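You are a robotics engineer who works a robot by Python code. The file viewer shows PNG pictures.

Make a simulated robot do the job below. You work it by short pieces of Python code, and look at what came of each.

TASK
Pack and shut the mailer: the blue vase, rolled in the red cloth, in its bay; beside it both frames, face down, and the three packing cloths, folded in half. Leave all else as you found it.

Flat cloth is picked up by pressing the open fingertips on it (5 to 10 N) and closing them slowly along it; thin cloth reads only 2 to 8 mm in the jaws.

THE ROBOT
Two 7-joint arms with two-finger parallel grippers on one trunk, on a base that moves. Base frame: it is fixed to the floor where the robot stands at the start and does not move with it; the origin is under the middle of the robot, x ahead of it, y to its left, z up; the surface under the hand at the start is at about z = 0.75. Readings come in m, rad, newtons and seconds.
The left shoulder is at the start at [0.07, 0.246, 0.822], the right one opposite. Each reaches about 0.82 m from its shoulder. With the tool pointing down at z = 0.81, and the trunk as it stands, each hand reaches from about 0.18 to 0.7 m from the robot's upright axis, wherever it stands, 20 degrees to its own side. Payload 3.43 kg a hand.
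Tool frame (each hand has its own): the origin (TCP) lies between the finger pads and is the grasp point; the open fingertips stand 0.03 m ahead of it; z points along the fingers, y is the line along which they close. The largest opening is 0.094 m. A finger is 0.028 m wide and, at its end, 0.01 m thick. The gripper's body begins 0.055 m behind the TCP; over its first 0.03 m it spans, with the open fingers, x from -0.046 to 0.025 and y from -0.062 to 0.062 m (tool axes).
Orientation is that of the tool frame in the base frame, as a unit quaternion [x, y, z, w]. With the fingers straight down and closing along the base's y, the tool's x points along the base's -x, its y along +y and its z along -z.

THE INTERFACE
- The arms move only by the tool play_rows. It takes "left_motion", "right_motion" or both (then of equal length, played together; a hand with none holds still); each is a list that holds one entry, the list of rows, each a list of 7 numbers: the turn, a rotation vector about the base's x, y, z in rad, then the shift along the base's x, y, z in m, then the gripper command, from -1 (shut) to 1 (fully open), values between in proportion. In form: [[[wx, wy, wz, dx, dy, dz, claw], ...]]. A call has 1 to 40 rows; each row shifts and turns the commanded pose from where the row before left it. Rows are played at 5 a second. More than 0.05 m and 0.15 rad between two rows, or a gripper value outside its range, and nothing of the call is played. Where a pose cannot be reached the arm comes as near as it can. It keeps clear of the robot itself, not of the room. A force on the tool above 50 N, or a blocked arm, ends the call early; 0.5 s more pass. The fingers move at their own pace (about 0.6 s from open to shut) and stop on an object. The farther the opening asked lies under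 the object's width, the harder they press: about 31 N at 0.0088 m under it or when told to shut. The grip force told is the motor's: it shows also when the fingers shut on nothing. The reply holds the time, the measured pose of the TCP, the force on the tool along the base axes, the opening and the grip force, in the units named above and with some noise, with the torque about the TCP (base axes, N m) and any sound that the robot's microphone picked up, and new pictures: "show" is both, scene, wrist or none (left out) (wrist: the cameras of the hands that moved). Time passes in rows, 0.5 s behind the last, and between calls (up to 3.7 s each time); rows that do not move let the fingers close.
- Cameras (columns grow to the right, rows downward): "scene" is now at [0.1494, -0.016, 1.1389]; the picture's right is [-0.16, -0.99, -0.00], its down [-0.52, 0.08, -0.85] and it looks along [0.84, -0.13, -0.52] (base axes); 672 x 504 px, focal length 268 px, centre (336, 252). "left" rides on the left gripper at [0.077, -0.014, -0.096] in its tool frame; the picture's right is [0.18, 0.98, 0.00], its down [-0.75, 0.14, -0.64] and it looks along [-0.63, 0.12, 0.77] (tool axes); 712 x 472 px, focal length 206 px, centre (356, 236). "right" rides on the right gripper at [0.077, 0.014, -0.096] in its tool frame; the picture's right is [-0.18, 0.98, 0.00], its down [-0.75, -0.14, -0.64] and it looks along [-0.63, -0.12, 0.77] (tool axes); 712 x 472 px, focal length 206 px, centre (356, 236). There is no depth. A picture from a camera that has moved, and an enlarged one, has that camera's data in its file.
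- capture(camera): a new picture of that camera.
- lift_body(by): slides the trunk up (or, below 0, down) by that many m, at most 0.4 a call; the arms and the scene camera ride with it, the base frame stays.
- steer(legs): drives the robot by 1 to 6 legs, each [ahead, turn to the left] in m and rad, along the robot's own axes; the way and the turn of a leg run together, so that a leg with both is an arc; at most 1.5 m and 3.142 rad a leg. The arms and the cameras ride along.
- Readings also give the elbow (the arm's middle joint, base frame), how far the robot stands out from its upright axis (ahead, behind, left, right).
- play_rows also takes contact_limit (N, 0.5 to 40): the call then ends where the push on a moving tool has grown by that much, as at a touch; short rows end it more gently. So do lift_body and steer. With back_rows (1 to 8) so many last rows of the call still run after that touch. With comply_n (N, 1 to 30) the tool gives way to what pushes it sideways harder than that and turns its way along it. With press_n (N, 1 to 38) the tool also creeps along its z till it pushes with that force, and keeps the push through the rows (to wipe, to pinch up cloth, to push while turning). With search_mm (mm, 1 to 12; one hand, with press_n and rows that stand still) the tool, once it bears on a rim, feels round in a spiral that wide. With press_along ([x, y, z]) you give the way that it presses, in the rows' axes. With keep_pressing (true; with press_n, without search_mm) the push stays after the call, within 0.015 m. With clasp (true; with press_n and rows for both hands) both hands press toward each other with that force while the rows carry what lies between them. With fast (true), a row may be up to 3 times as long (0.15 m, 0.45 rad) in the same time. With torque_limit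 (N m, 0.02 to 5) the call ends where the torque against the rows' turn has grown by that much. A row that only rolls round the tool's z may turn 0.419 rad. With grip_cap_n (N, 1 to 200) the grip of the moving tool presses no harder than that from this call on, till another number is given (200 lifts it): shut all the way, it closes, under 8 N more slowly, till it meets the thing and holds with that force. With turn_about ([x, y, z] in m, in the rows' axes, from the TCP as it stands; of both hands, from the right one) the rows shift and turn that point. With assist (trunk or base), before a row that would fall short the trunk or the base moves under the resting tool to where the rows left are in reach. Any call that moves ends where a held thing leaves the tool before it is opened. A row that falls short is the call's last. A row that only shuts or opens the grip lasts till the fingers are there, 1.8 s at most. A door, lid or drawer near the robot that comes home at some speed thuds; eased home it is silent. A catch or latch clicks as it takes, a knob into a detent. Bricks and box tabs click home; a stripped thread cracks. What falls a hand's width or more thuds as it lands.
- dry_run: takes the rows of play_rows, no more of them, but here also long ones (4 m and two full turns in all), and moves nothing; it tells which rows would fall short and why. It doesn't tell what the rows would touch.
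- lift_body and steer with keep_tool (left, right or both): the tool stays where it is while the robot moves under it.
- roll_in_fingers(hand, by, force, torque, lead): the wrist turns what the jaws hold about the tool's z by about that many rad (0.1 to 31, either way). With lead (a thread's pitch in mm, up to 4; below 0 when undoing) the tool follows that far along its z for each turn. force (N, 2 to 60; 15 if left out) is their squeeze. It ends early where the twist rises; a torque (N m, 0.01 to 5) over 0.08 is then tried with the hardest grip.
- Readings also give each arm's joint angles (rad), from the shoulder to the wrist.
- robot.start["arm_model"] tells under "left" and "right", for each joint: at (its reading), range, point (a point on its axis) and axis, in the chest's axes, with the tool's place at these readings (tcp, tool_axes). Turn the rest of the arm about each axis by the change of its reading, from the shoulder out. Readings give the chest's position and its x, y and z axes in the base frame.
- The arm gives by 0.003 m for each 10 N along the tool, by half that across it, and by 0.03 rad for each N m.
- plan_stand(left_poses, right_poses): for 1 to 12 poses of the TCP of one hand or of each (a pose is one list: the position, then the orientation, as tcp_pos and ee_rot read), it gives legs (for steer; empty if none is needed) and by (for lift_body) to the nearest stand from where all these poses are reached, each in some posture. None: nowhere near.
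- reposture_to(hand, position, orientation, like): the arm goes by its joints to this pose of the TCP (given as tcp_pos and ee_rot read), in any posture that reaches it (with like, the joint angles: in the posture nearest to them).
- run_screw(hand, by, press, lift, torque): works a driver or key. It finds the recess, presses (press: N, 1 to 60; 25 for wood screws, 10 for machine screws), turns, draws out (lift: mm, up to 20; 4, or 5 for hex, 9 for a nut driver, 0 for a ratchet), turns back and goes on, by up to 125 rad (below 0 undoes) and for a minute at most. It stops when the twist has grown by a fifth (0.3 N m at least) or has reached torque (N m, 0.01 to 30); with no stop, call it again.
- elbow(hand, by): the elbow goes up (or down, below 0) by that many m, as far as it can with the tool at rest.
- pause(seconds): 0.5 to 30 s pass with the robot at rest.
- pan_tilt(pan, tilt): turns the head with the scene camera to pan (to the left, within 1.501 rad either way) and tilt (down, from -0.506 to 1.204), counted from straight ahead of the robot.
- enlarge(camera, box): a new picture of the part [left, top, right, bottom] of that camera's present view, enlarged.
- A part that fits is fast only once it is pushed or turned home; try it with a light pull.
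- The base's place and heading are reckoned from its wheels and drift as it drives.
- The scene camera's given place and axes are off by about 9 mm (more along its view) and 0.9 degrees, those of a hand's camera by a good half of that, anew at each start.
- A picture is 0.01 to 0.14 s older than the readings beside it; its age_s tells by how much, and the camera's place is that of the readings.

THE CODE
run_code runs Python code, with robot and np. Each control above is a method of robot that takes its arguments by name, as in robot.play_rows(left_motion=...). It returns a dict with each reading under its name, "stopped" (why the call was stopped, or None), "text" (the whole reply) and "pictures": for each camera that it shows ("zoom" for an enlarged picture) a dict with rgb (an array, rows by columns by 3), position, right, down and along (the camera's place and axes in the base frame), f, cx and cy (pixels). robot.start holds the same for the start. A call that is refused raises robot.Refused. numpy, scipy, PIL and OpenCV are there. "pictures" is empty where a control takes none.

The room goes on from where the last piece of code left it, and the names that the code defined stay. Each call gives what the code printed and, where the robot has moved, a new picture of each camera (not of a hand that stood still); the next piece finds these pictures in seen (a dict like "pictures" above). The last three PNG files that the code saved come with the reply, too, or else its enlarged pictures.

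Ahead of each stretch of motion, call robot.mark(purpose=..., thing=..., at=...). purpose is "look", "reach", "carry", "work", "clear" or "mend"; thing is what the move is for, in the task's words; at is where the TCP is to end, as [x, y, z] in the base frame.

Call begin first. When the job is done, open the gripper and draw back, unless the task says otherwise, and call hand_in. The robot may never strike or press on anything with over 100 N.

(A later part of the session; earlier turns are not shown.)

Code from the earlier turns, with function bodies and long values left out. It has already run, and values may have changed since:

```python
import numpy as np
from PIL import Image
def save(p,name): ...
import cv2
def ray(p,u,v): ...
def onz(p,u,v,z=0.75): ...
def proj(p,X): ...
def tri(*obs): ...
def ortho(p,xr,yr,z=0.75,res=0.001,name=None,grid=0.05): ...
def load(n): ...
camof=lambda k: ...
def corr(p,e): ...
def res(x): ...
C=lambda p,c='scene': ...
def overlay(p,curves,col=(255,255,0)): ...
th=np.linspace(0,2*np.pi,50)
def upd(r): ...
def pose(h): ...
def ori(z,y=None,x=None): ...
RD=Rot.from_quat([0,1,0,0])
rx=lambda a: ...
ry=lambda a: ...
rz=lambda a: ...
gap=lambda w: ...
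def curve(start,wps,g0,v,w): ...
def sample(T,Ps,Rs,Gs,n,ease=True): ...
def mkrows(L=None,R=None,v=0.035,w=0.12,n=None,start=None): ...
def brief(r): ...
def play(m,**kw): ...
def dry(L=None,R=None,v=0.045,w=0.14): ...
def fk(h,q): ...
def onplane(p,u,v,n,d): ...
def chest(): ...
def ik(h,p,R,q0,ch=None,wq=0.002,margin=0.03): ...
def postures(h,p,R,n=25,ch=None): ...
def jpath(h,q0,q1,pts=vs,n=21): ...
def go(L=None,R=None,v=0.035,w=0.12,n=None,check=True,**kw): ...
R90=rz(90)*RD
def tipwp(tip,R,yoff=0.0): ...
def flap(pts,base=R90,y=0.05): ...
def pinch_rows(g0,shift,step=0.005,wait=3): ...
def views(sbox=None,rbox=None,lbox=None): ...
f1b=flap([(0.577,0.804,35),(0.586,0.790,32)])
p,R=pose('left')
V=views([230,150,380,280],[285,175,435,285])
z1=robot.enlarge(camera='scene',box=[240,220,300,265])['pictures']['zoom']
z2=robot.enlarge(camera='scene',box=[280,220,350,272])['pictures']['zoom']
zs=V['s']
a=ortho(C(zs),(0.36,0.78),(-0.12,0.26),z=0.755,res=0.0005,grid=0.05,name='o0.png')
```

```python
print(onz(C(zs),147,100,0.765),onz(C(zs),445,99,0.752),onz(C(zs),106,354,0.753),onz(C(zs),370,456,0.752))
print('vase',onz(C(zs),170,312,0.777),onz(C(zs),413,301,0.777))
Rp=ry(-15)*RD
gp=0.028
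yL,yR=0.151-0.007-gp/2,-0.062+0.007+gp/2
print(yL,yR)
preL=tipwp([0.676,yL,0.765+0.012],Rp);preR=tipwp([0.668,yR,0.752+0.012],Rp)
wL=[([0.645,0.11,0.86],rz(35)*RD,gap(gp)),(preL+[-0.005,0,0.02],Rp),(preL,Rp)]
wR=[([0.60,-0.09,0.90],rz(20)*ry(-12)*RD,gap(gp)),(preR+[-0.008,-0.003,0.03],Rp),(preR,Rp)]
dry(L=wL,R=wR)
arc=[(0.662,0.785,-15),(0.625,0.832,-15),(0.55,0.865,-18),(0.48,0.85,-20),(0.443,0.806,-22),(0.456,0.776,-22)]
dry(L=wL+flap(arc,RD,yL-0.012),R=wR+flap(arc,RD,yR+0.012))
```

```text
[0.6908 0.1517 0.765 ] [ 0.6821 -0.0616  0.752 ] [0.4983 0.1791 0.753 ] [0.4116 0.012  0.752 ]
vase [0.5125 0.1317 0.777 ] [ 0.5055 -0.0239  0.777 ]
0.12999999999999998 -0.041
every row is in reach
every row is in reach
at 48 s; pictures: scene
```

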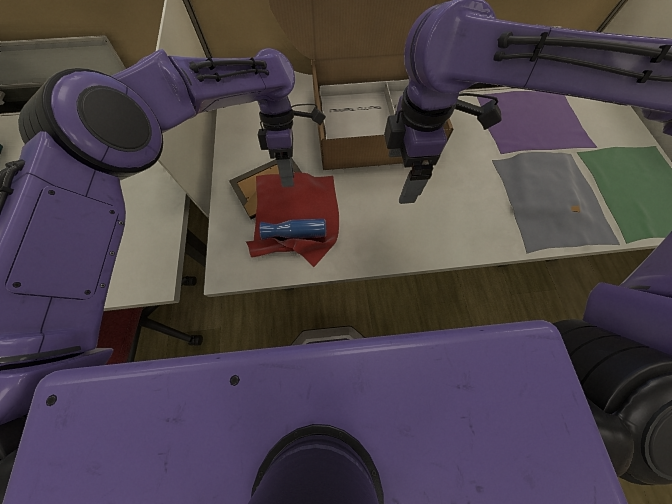

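```python
robot.mark(purpose='reach',thing='red cloth',at=list(map(float,preL)))
r=go(L=wL,R=wR,v=0.03,w=0.12)
print(r['left_joint angles'],r['right_joint angles'])
pl=C(robot.capture(camera='left')['pictures']['left'],'left');pr=C(robot.capture(camera='right')['pictures']['right'],'right')
V=views([235,150,355,240],[270,140,470,280],[260,140,460,280])
```

```text
t=51.3 stopped=None
 l p=[0.6692 0.13   0.8055] z=[ 0.26  0.   -0.97] y=[-0.  1.  0.] F=[4.5, 3.9, 0.1] M=[-0.43, 0.81, -0.06] gap=0.0273 grip=0.0
 r p=[ 0.6604 -0.0403  0.7928] z=[ 0.26 -0.   -0.97] y=[ 0.  1. -0.] F=[0.0, -0.8, 0.2] M=[0.05, 0.0, 0.07] gap=0.0281 grip=0.0 
 left joints allow a turn about the tool's z of: [4.363, -2.793] | right joints allow a turn about the tool's z of: [2.094, -4.538]
[1.967, 0.216, 0.574, 1.484, -1.04, -0.749, 1.225] [1.693, 0.188, 0.963, 1.344, -1.276, -1.087, 1.491]
at 51 s; pictures: scene, right, left, 115_zoom.png, 116_zoom.png, 117_zoom.png
```

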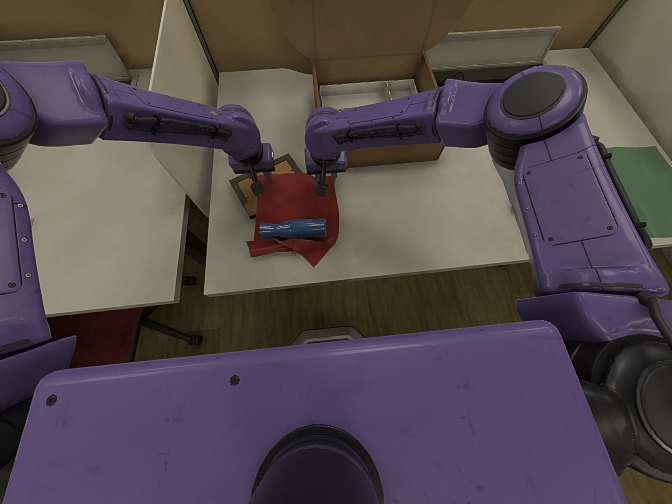

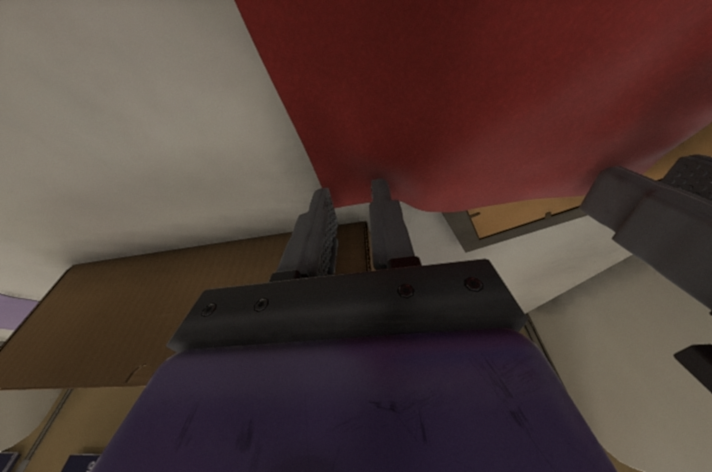

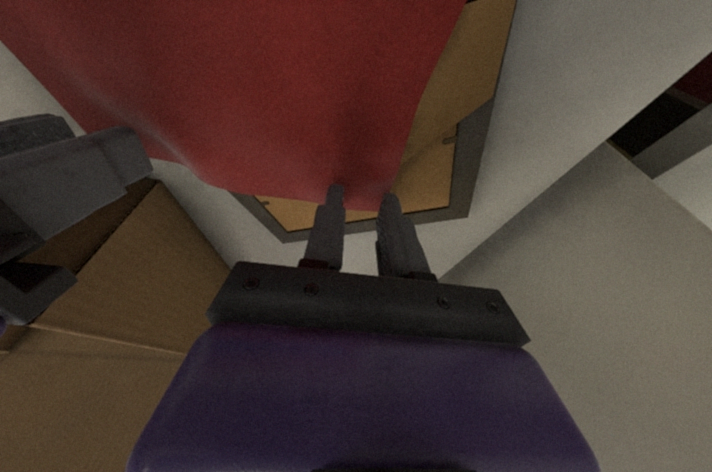

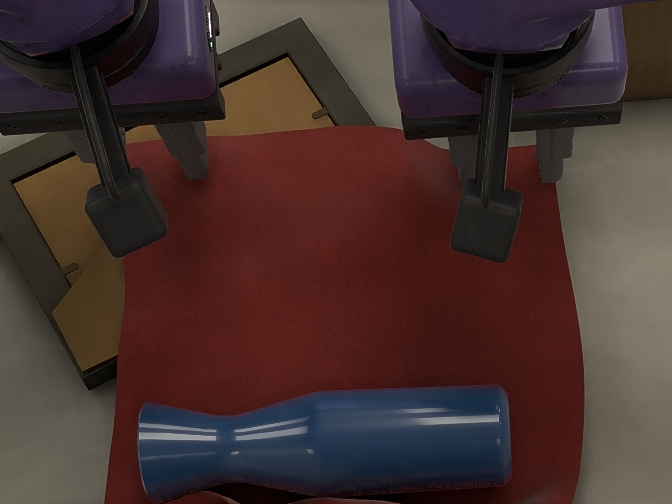

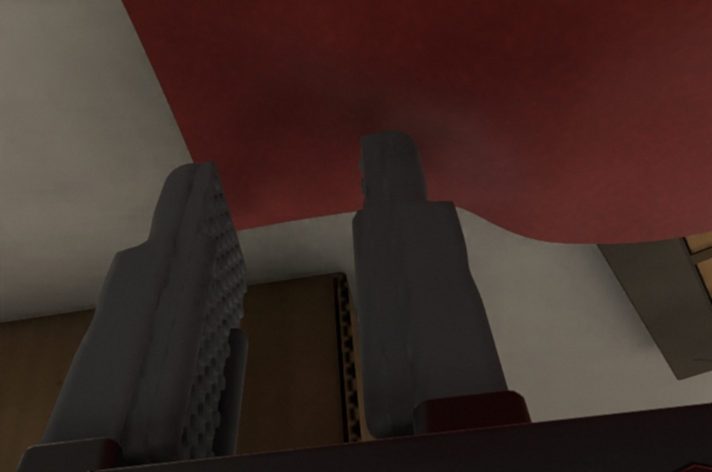

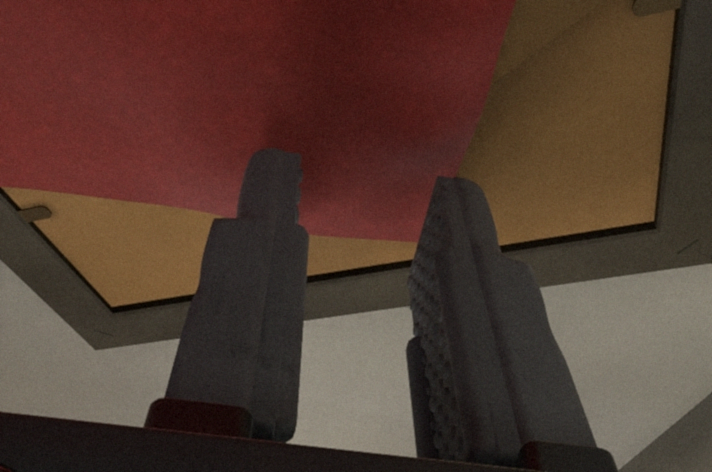

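```python
zr,zl=C(V['r'],'right'),C(V['l'],'left')
print('R edge',onz(zr,190,155,0.752),onz(zr,250,228,0.752),onz(zr,350,212,0.752))
print('L edge',onz(zl,462,172,0.765),onz(zl,410,240,0.765),onz(zl,315,234,0.765))
for h in('left','right'):
    p,R=pose(h);print(h,[p+R.apply([0,s*gp/2,0.03]) for s in(-1,1)])
```

```text
R edge [ 0.6566 -0.0649  0.752 ] [ 0.6812 -0.058   0.752 ] [ 0.681  -0.0338  0.752 ]
L edge [0.667 0.153 0.765] [0.6909 0.1473 0.765 ] [0.6937 0.124  0.765 ]
left [array([0.677 , 0.1161, 0.7765]), array([0.677 , 0.1441, 0.7766])]
right [array([ 0.6681, -0.0544,  0.7639]), array([ 0.6681, -0.0264,  0.7637])]
at 51 s; pictures: none, as the robot has not moved
```

```python
pL_,_=pose('left');pR_,_=pose('right')
r=go(L=[(pL_+[0,0.001,-0.008],Rp)],R=[(pR_+[0,-0.001,-0.008],Rp)],v=0.006,check=False)
robot.mark(purpose='work',thing='red cloth',at=list(map(float,pL_+[0,-0.01,-0.011])))
r=play({'left_motion':[pinch_rows(gp,[0,-0.011,0],wait=4)],'right_motion':[pinch_rows(gp,[0,0.011,0],wait=4)]},press_n=6.5,press_along=[0,0,-1])
V=views(None,[270,140,470,280],[260,140,460,280])
```

```text
t=52.5 stopped=None
 l p=[0.669  0.1307 0.7993] z=[ 0.26 -0.01 -0.97] y=[ 0.    1.   -0.01] F=[4.8, 4.6, 4.8] M=[-0.54, 0.89, -0.1] gap=0.0273 grip=0.0
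 r p=[ 0.6601 -0.0415  0.7854] z=[ 0.26  0.   -0.97] y=[0. 1. 0.] F=[0.2, -0.8, 0.3] M=[0.06, 0.03, 0.08] gap=0.0281 grip=0.0 
 left joints allow a turn about the tool's z of: [4.363, -2.793] | right joints allow a turn about the tool's z of: [1.571, -4.538]
t=54.9 stopped=None
 l p=[0.6679 0.1203 0.7994] z=[ 0.26  0.   -0.97] y=[0. 1. 0.] F=[4.3, 6.1, 6.2] M=[-0.42, 0.8, -0.1] gap=0.0019 grip=27.6
 r p=[ 0.66   -0.0316  0.7838] z=[ 0.26 -0.   -0.97] y=[ 0.  1. -0.] F=[0.1, -2.4, 5.9] M=[0.04, -0.02, 0.1] gap=0.0013 grip=26.8 
 left joints allow a turn about the tool's z of: [4.363, -2.793] | right joints allow a turn about the tool's z of: [1.571, -4.538]
at 55 s; pictures: scene, right, left, 121_zoom.png, 122_zoom.png
```

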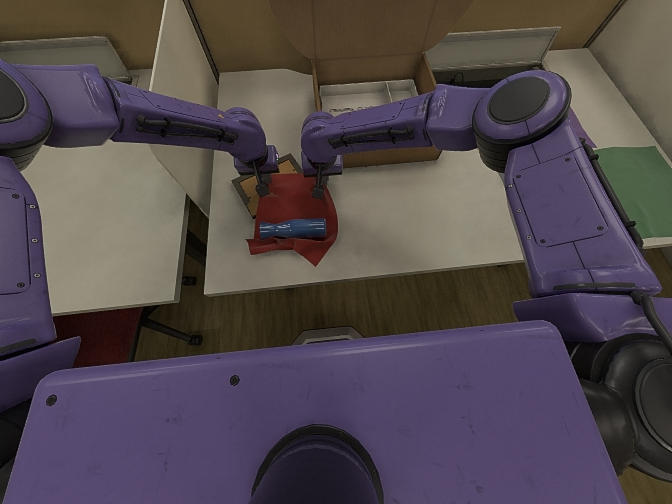

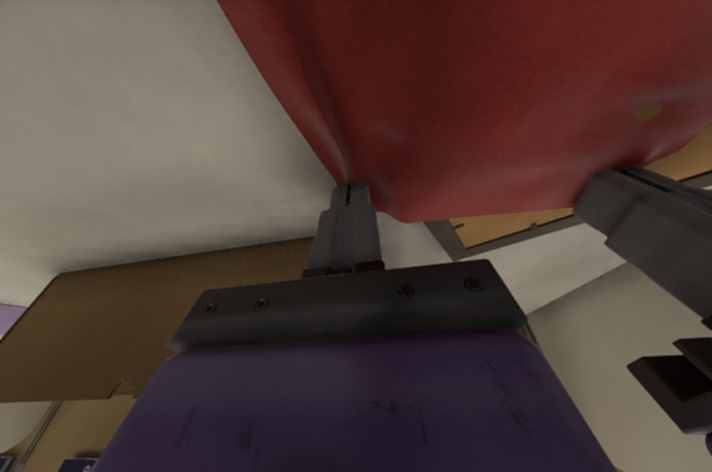

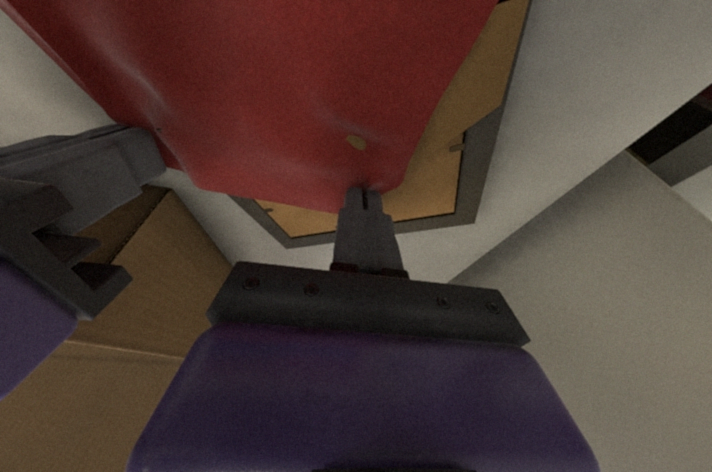

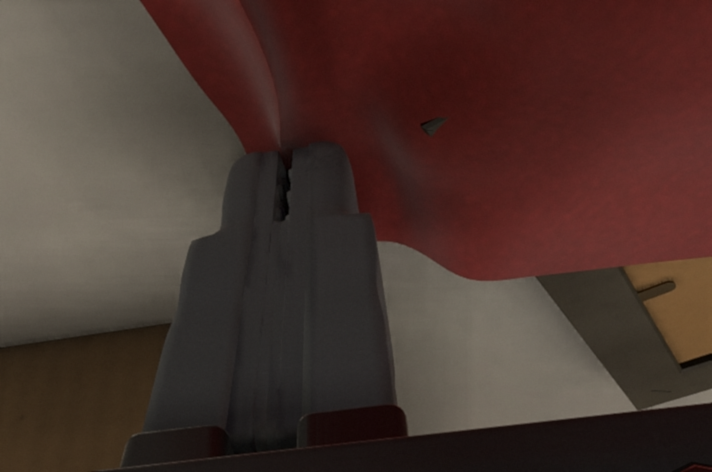

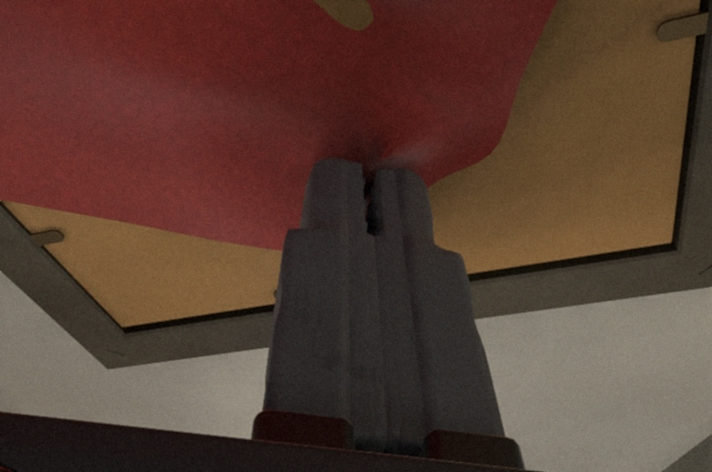

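```python
arcL=[(0.668,0.795,-15),(0.63,0.835,-15),(0.553,0.866,-18),(0.483,0.852,-20),(0.446,0.808,-22),(0.452,0.782,-22)]
arcR=[(0.661,0.790,-15),(0.623,0.833,-15),(0.547,0.864,-18),(0.477,0.850,-20),(0.441,0.807,-22),(0.447,0.781,-22)]
wL=flap(arcL,RD,0.121);wR=flap(arcR,RD,-0.033)
robot.mark(purpose='work',thing='red cloth',at=list(map(float,wL[-1][0])))
r=go(L=wL,R=wR,v=0.017,w=0.1)
V=views([225,165,375,285])
```

```text
t=60.0 stopped=None
 l p=[0.4409 0.1206 0.807 ] z=[ 0.37 -0.   -0.93] y=[-0.  1. -0.] F=[4.3, 4.2, 1.0] M=[-0.46, 0.82, -0.14] gap=0.0018 grip=27.4
 r p=[ 0.4357 -0.0326  0.8058] z=[ 0.37  0.01 -0.93] y=[-0.    1.    0.01] F=[0.0, -1.1, 1.4] M=[0.14, -0.02, 0.13] gap=0.0013 grip=27.4 
 left joints allow a turn about the tool's z of: [1.222, -0.698] | right joints allow a turn about the tool's z of: [0.524, -4.538]
at 60 s; pictures: scene, right, left, 126_zoom.png
```

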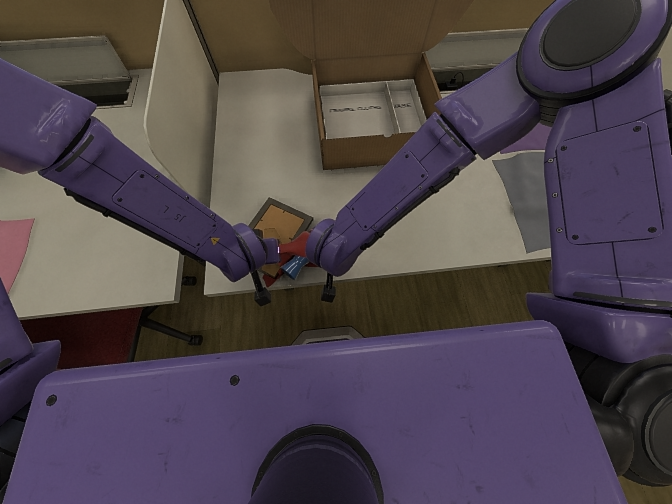

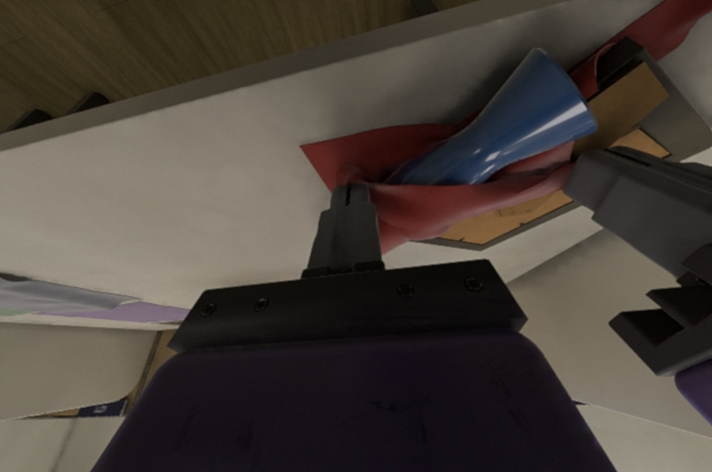

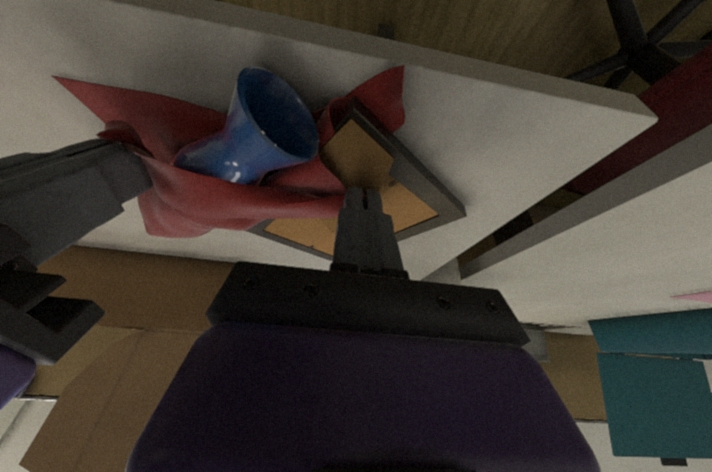

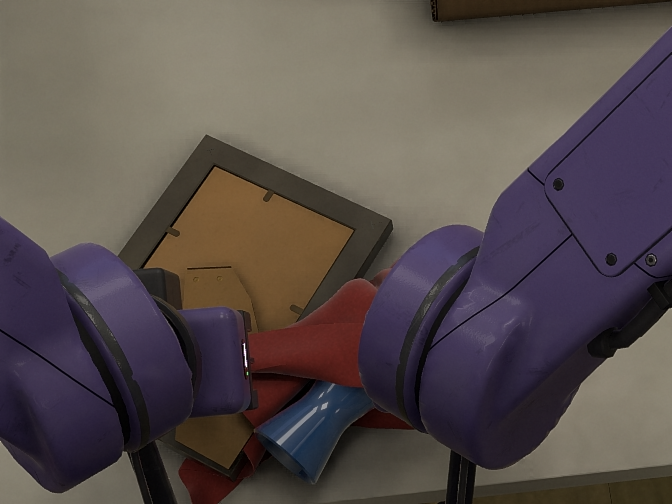

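```python
V=views([240,215,330,295],[280,20,712,280],[40,40,480,280])
for k in V: save(V[k],'z_%s.png'%k)
```

```text
at 60 s; pictures: z_s.png, z_r.png, z_l.png
```

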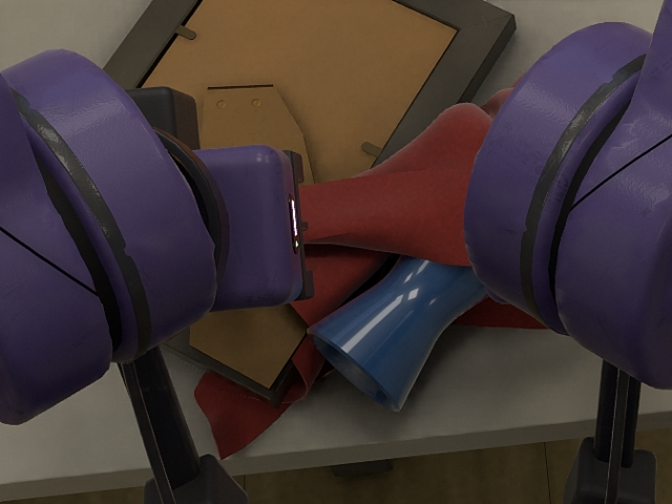

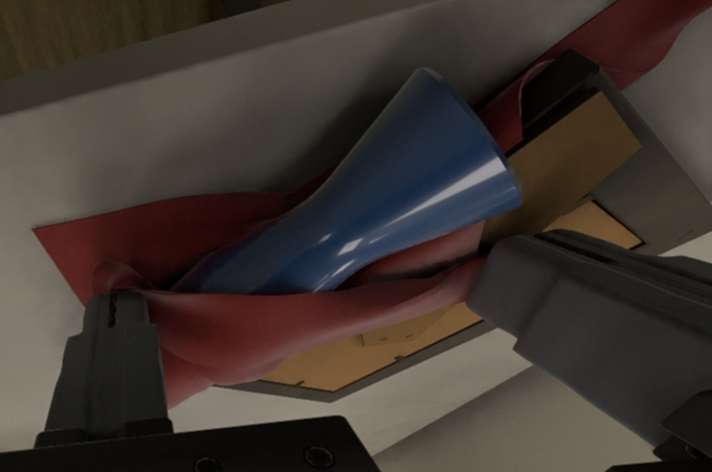

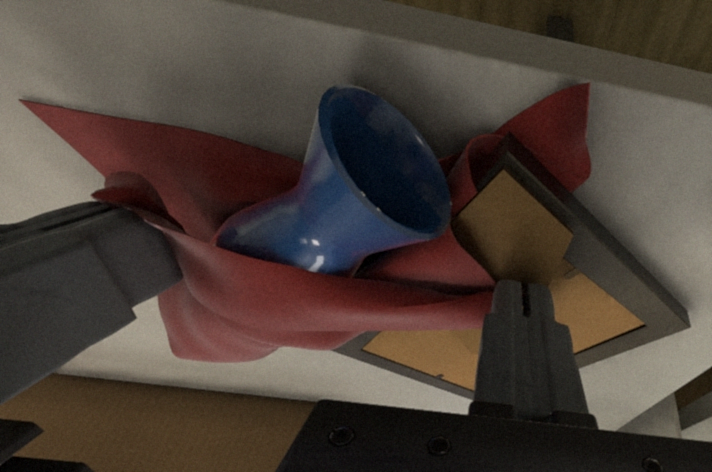

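```python
V2=views(None,[520,20,712,200],[270,60,440,240])
for k in V2: save(V2[k],'z2_%s.png'%k)
a=ortho(C(V['l'],'left'),(0.34,0.66),(-0.10,0.26),z=0.76,res=0.0006,grid=0.05)
b_=ortho(C(seen['scene']),(0.34,0.66),(-0.10,0.26),z=0.76,res=0.0006,grid=0.05)
Image.fromarray(np.hstack([a,b_])).save('o0.png')
```

```text
at 60 s; pictures: z2_r.png, z2_l.png, o0.png
```

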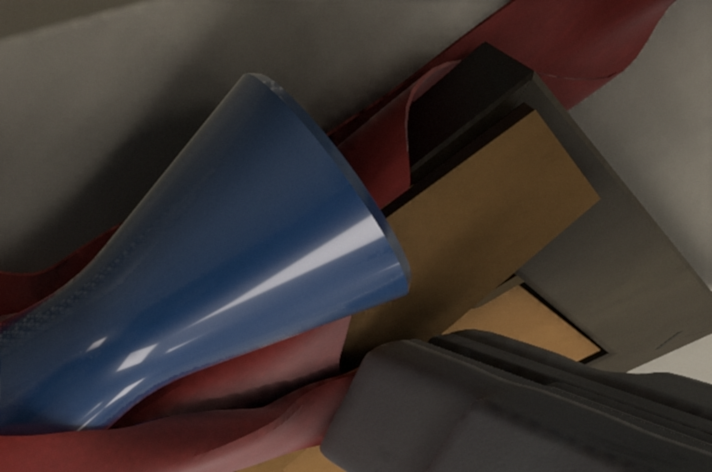

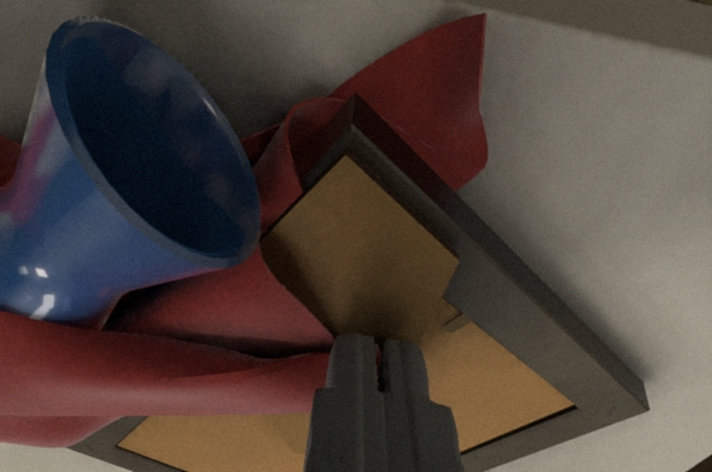

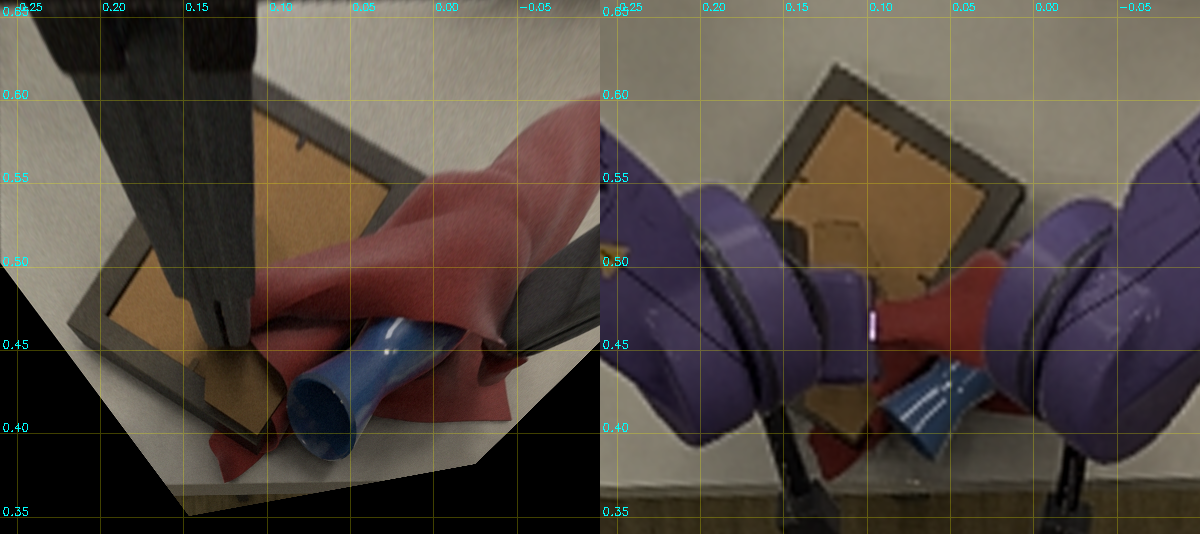

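```python
cs,cr,cl=C(V['s']),C(V['r'],'right'),C(V['l'],'left')
print(tri((cs,355,370),(cr,468,137),(cl,384,162)))
prof=[(0,0.021),(0.005,0.023),(0.04,0.024),(0.085,0.0245),(0.115,0.016),(0.157,0.023)]
def vase_curves(rim,ang,el=0):
    u=np.array([np.cos(np.radians(ang))*np.cos(np.radians(el)),np.sin(np.radians(ang))*np.cos(np.radians(el)),np.sin(np.radians(el))])
    a=np.cross(u,[0,0,1]);a/=np.linalg.norm(a);b=np.cross(u,a)
    return [np.array(rim)+u*(h-0.157)+r*(np.outer(np.cos(th),a)+np.outer(np.sin(th),b)) for h,r in prof]
rim=tri((cs,355,370),(cr,468,137),(cl,384,162))[0]
cu=vase_curves(rim,130)
ims=[overlay(p,cu)[:472,:672] for p in(cs,cr,cl)]
Image.fromarray(np.vstack([np.hstack(ims[:2]),np.hstack([ims[2],ims[2]*0])])).save('o0.png')
```

```text
(array([0.3954, 0.0709, 0.7731]), [0.0014007503154171074, 0.0008362552448555902, 0.0009149026837503025])
at 60 s; pictures: o0.png
```

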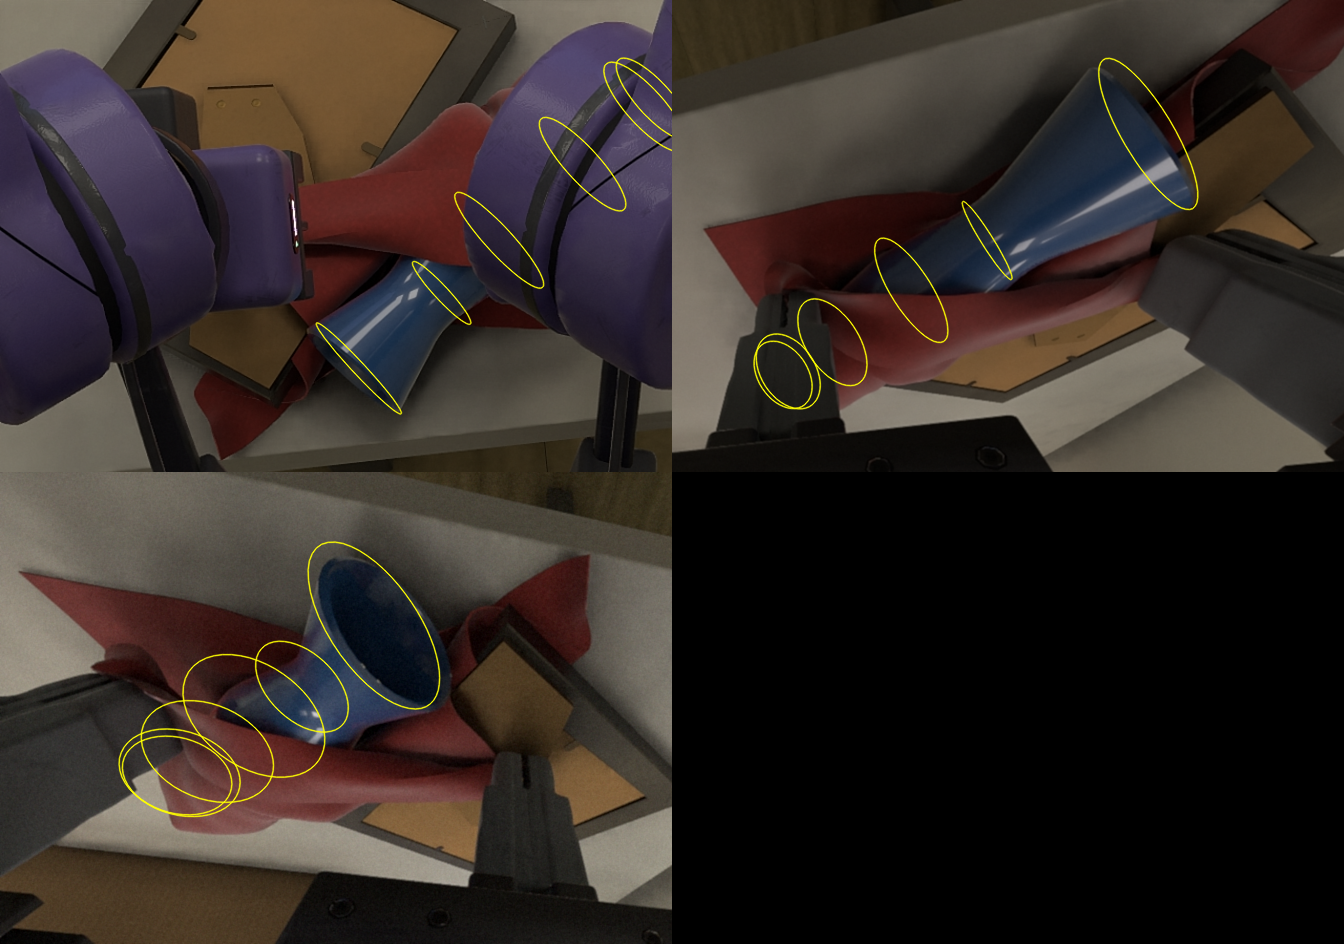

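```python
robot.mark(purpose='mend',thing='red cloth',at=[0.465,-0.06,0.817])
R22=ry(-20)*RD
r=go(L=[(tipwp([0.465,0.105,0.790],R22),R22),(tipwp([0.485,0.086,0.792],R22),R22)],R=[(tipwp([0.458,-0.048,0.786],R22),R22),(tipwp([0.476,-0.063,0.789],R22),R22)],v=0.008)
V=views([240,205,350,300],[200,20,712,280],[40,20,480,280])
```

```text
t=62.0 stopped=None
 l p=[0.4747 0.0858 0.8198] z=[ 0.35  0.   -0.94] y=[-0.01  1.   -0.  ] F=[4.3, 4.7, 0.1] M=[-0.43, 0.83, -0.15] gap=0.0018 grip=27.1
 r p=[ 0.466  -0.0625  0.8163] z=[ 0.34  0.   -0.94] y=[-0.  1.  0.] F=[-0.1, -1.0, 0.5] M=[0.06, 0.01, 0.1] gap=0.0013 grip=27.1 
 left joints allow a turn about the tool's z of: [1.047, -0.698] | right joints allow a turn about the tool's z of: [0.698, -5.411]
at 62 s; pictures: scene, right, left, 135_zoom.png, 136_zoom.png, 137_zoom.png
```

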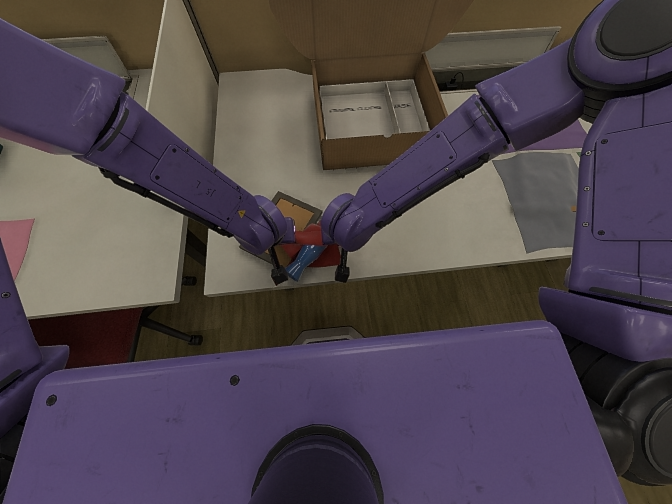

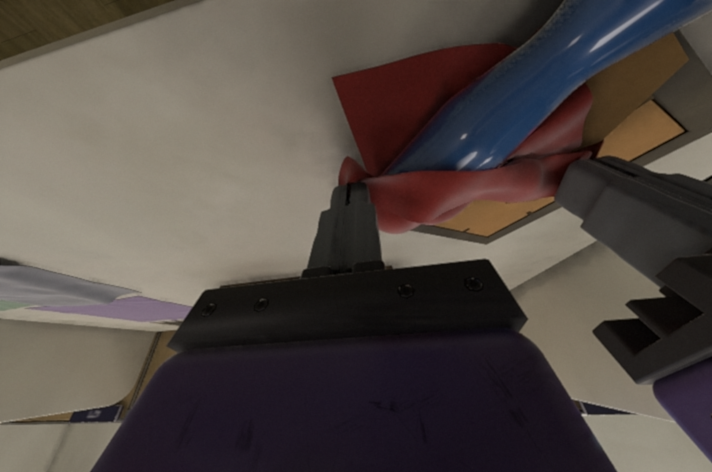

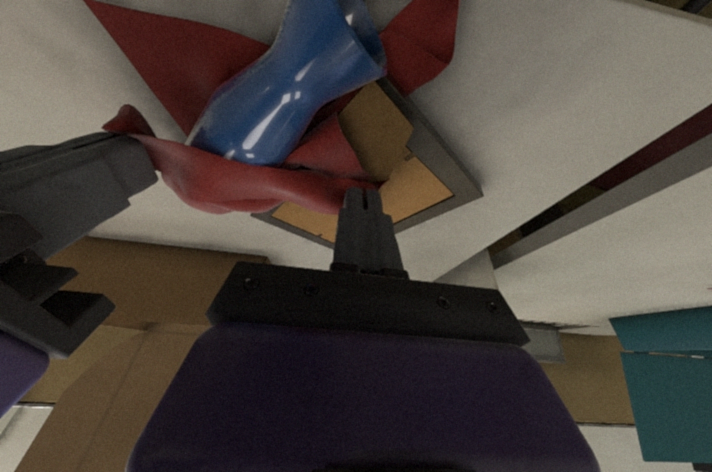

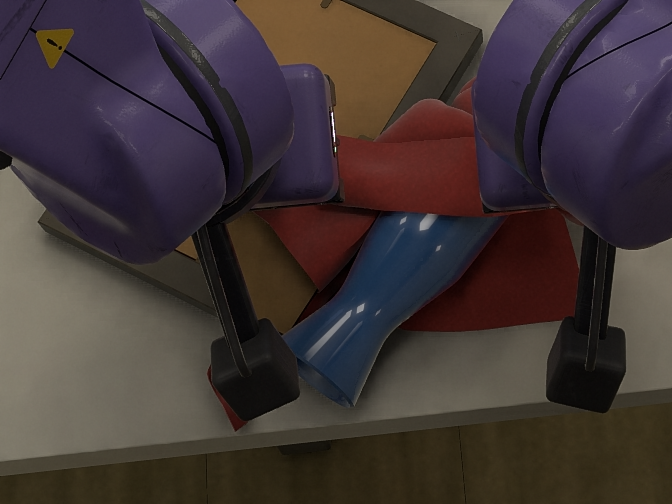

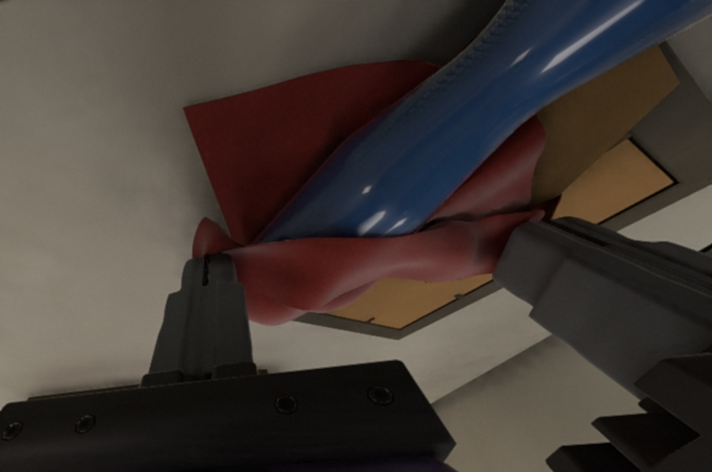

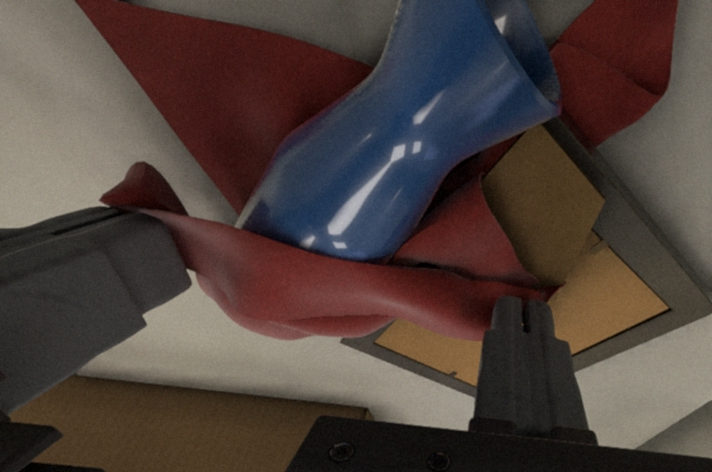

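```python
R10=ry(-12)*RD
r=go(L=[(tipwp([0.495,0.088,0.797],R22),R22),(tipwp([0.51,0.095,0.797],R10),R10)],R=[(tipwp([0.505,-0.064,0.812],R22),R22),(tipwp([0.54,-0.055,0.808],R10),R10),(tipwp([0.565,-0.045,0.785],R10),R10)],v=0.012)
V=views([240,195,350,290],[200,0,712,260],[140,0,520,250])
```

```text
t=64.7 stopped=None
 l p=[0.504  0.0952 0.8263] z=[ 0.21 -0.   -0.98] y=[0.01 1.   0.  ] F=[3.7, 4.0, -0.6] M=[-0.44, 0.73, -0.05] gap=0.0018 grip=27.5
 r p=[ 0.5584 -0.0452  0.8152] z=[ 0.21 -0.   -0.98] y=[ 0.  1. -0.] F=[-0.3, -0.8, 0.0] M=[0.06, -0.06, 0.07] gap=0.0013 grip=27.3 
 left joints allow a turn about the tool's z of: [4.887, -1.92] | right joints allow a turn about the tool's z of: [1.745, -4.712]
at 65 s; pictures: scene, right, left, 141_zoom.png, 142_zoom.png, 143_zoom.png
```

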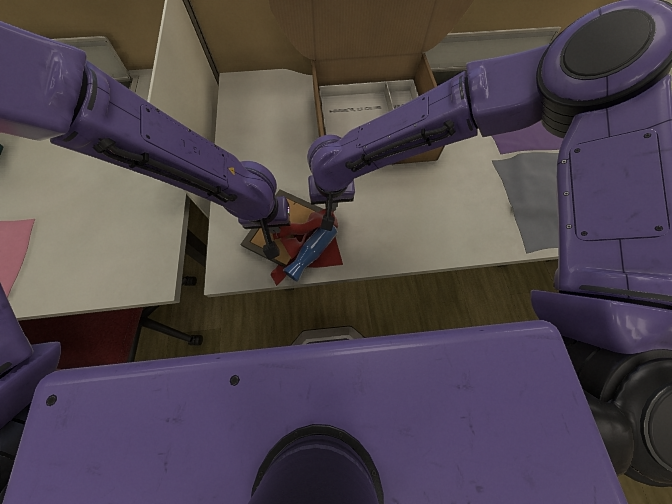

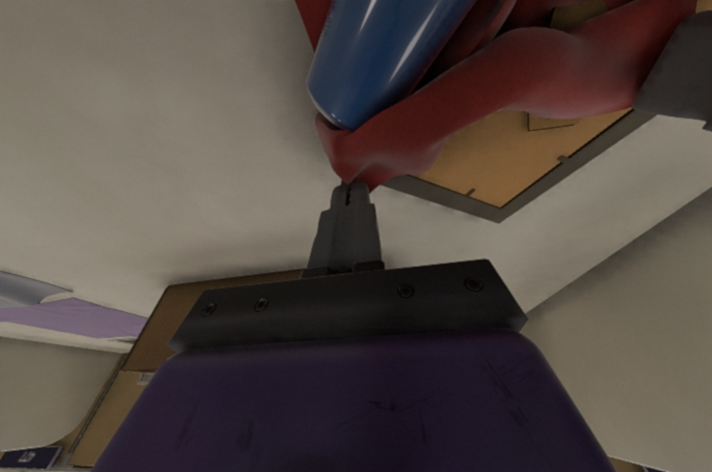

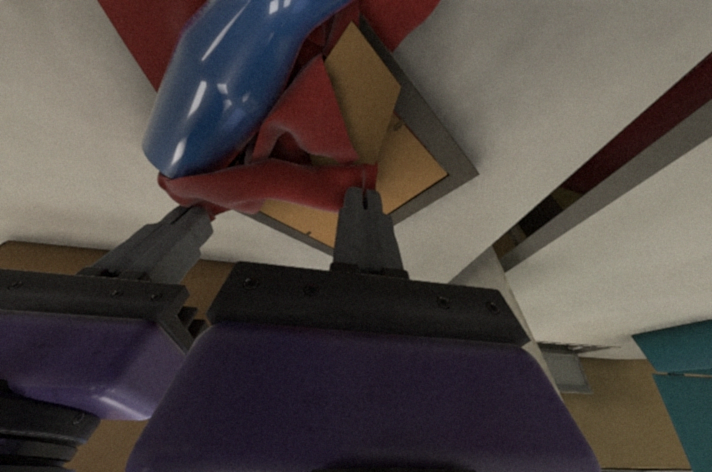

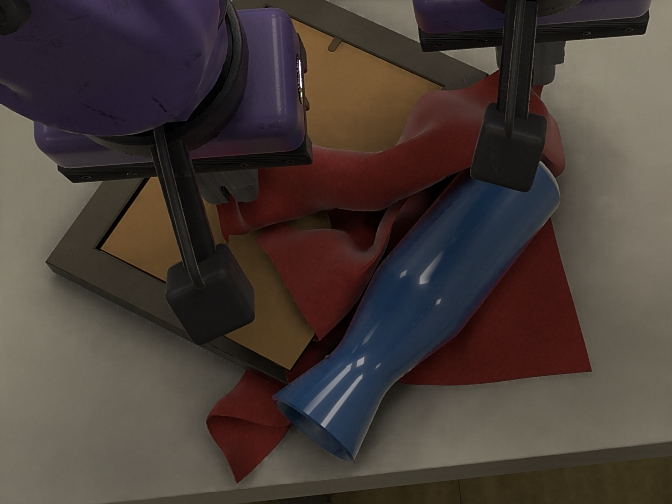

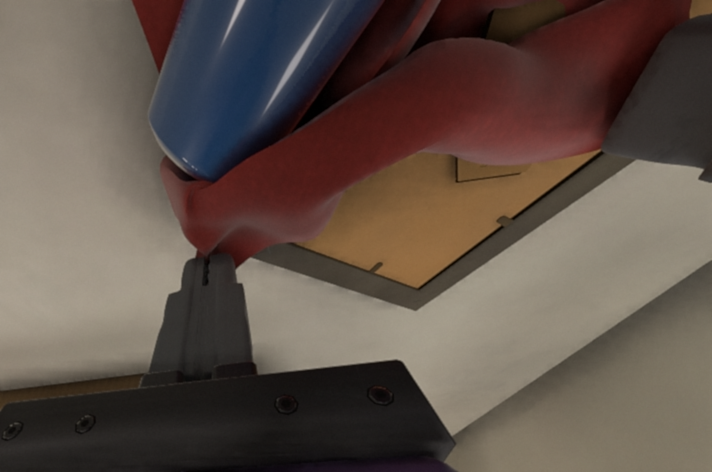

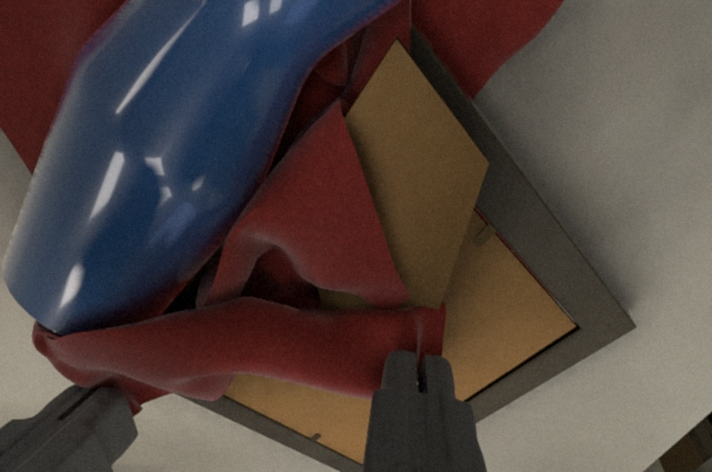

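```python
cs,cr,cl=C(V['s']),C(V['r'],'right'),C(V['l'],'left')
rim=onz(cs,314,430,0.7735);bas=onz(cs,528,182,0.777);print(rim,bas,np.linalg.norm(rim-bas))
ang=np.degrees(np.arctan2(*(rim-bas)[[1,0]]));print(ang)
cu=vase_curves(rim,ang,-1.2)
ims=[overlay(p,cu)[:472,:672] for p in(cs,cr,cl)]
Image.fromarray(np.vstack([np.hstack(ims[:2]),np.hstack([ims[2],ims[2]*0])])).save('o0.png')
u=(rim-bas)/np.linalg.norm(rim-bas);uh=np.array([u[0],u[1],0]);uh/=np.linalg.norm(uh);nn=np.array([-uh[1],uh[0],0]);print(uh,nn)
Gv=rim-u*0.097
lean=np.radians(20)
Rv=ori(-np.cos(lean)*np.array([0,0,1.])-np.sin(lean)*nn,x=-uh)
Tv=Gv-0.022*Rv.apply([0,0,1]);print(Gv,Tv)
RLl=rx(-25)*RD;print(RLl.apply([0,0,1]))
wLl=[(tipwp([0.51,0.10,0.797],RLl),RLl)]
pr_,_=pose('right')
wRv=[(pr_+[0,-0.005,0.04],rz(20)*R10,gap(0.04)),([0.49,-0.05,0.865],rz(90)*ry(0)*RD,gap(0.066)),(Tv-0.04*Rv.apply([0,0,1]),Rv),(Tv,Rv)]
dry(L=wLl,R=wRv)
```

```text
[0.389  0.0658 0.7735] [ 0.5001 -0.0394  0.777 ] 0.15299381016067382
136.58062410178474
[-0.7263  0.6873  0.    ] [-0.6873 -0.7263  0.    ]
[ 0.4595 -0.0009  0.7757] [ 0.4543 -0.0064  0.7964]
[ 0.     -0.4226 -0.9063]
every row is in reach
at 65 s; pictures: scene, o0.png
```

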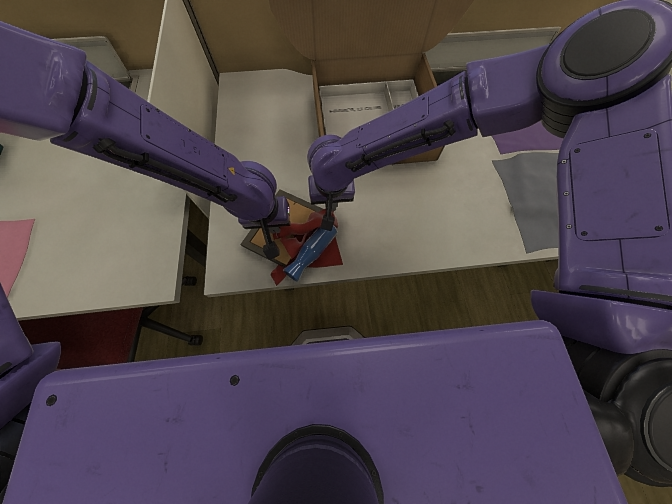

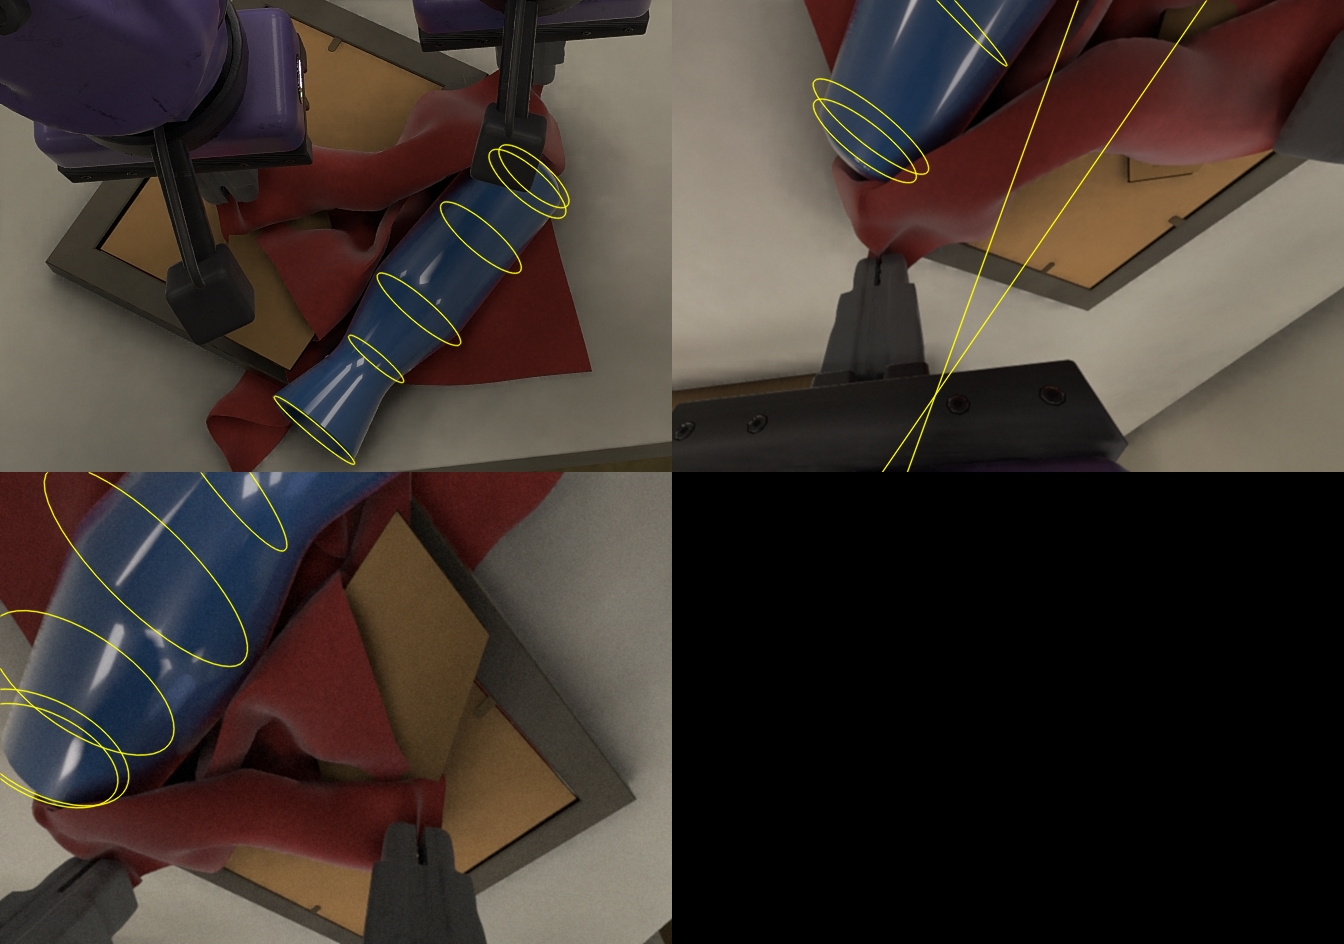

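```python
r=go(R=[(tipwp([0.572,-0.043,0.760],R10),R10)],v=0.01)
r=play({'right_motion':[[[0,0,0,0,0,0.001,gap(0.022)],[0,0,0,0,0,0.003,gap(0.026)]]]})
Gv=Gv+[0.005,0.002,0];Tv=Gv-0.022*Rv.apply([0,0,1])
robot.mark(purpose='mend',thing='blue vase',at=list(map(float,Tv)))
pr_,_=pose('right')
wRv=[(pr_+[0.002,-0.005,0.055],rz(15)*R10,gap(0.04)),([0.495,-0.05,0.865],rz(90)*RD,gap(0.066)),(Tv-0.04*Rv.apply([0,0,1]),Rv)]
r=go(L=wLl,R=wRv,v=0.03,w=0.13)
cr=C(robot.capture(camera='right')['pictures']['right'],'right')
cu=vase_curves(rim+[0.005,0.002,0],ang,-1.2)
Image.fromarray(cv2.resize(overlay(cr,cu)[0:300,150:560],None,fx=2,fy=2)).save('o0.png')
```

```text
t=65.9 stopped=None
 l p=[0.5043 0.0954 0.8265] z=[ 0.21 -0.   -0.98] y=[0.01 1.   0.  ] F=[3.9, 4.3, -0.5] M=[-0.49, 0.77, -0.07] gap=0.0018 grip=27.5
 r p=[ 0.5662 -0.0425  0.7888] z=[ 0.21 -0.   -0.98] y=[ 0.  1. -0.] F=[-0.3, -0.8, 0.8] M=[0.07, -0.02, 0.07] gap=0.0013 grip=26.3 
 right joints allow a turn about the tool's z of: [1.745, -4.712]
t=66.8 stopped=None
 l p=[0.5043 0.0954 0.8265] z=[ 0.21 -0.   -0.98] y=[0.01 1.   0.  ] F=[4.3, 4.2, -0.7] M=[-0.46, 0.79, -0.06] gap=0.0018 grip=27.5
 r p=[ 0.5662 -0.0424  0.7927] z=[ 0.21 -0.   -0.98] y=[ 0.  1. -0.] F=[0.0, -0.6, -0.3] M=[0.04, -0.01, 0.04] gap=0.0263 grip=0.0 
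 right joints allow a turn about the tool's z of: [1.92, -4.712]
t=71.4 stopped=None
 l p=[0.5103 0.1123 0.824 ] z=[-0.01 -0.42 -0.91] y=[-0.01  0.91 -0.42] F=[3.5, 3.6, -0.1] M=[-0.35, 0.6, -0.14] gap=0.0018 grip=27.5
 r p=[ 0.4489 -0.0145  0.8346] z=[ 0.23  0.24 -0.94] y=[-0.64 -0.69 -0.34] F=[3.4, 0.3, -4.0] M=[0.08, 0.26, 0.02] gap=0.0643 grip=0.0 
 left joints allow a turn about the tool's z of: [4.189, -3.665] | right joints allow a turn about the tool's z of: [3.316, -2.793]
at 71 s; pictures: scene, right, left, o0.png
```

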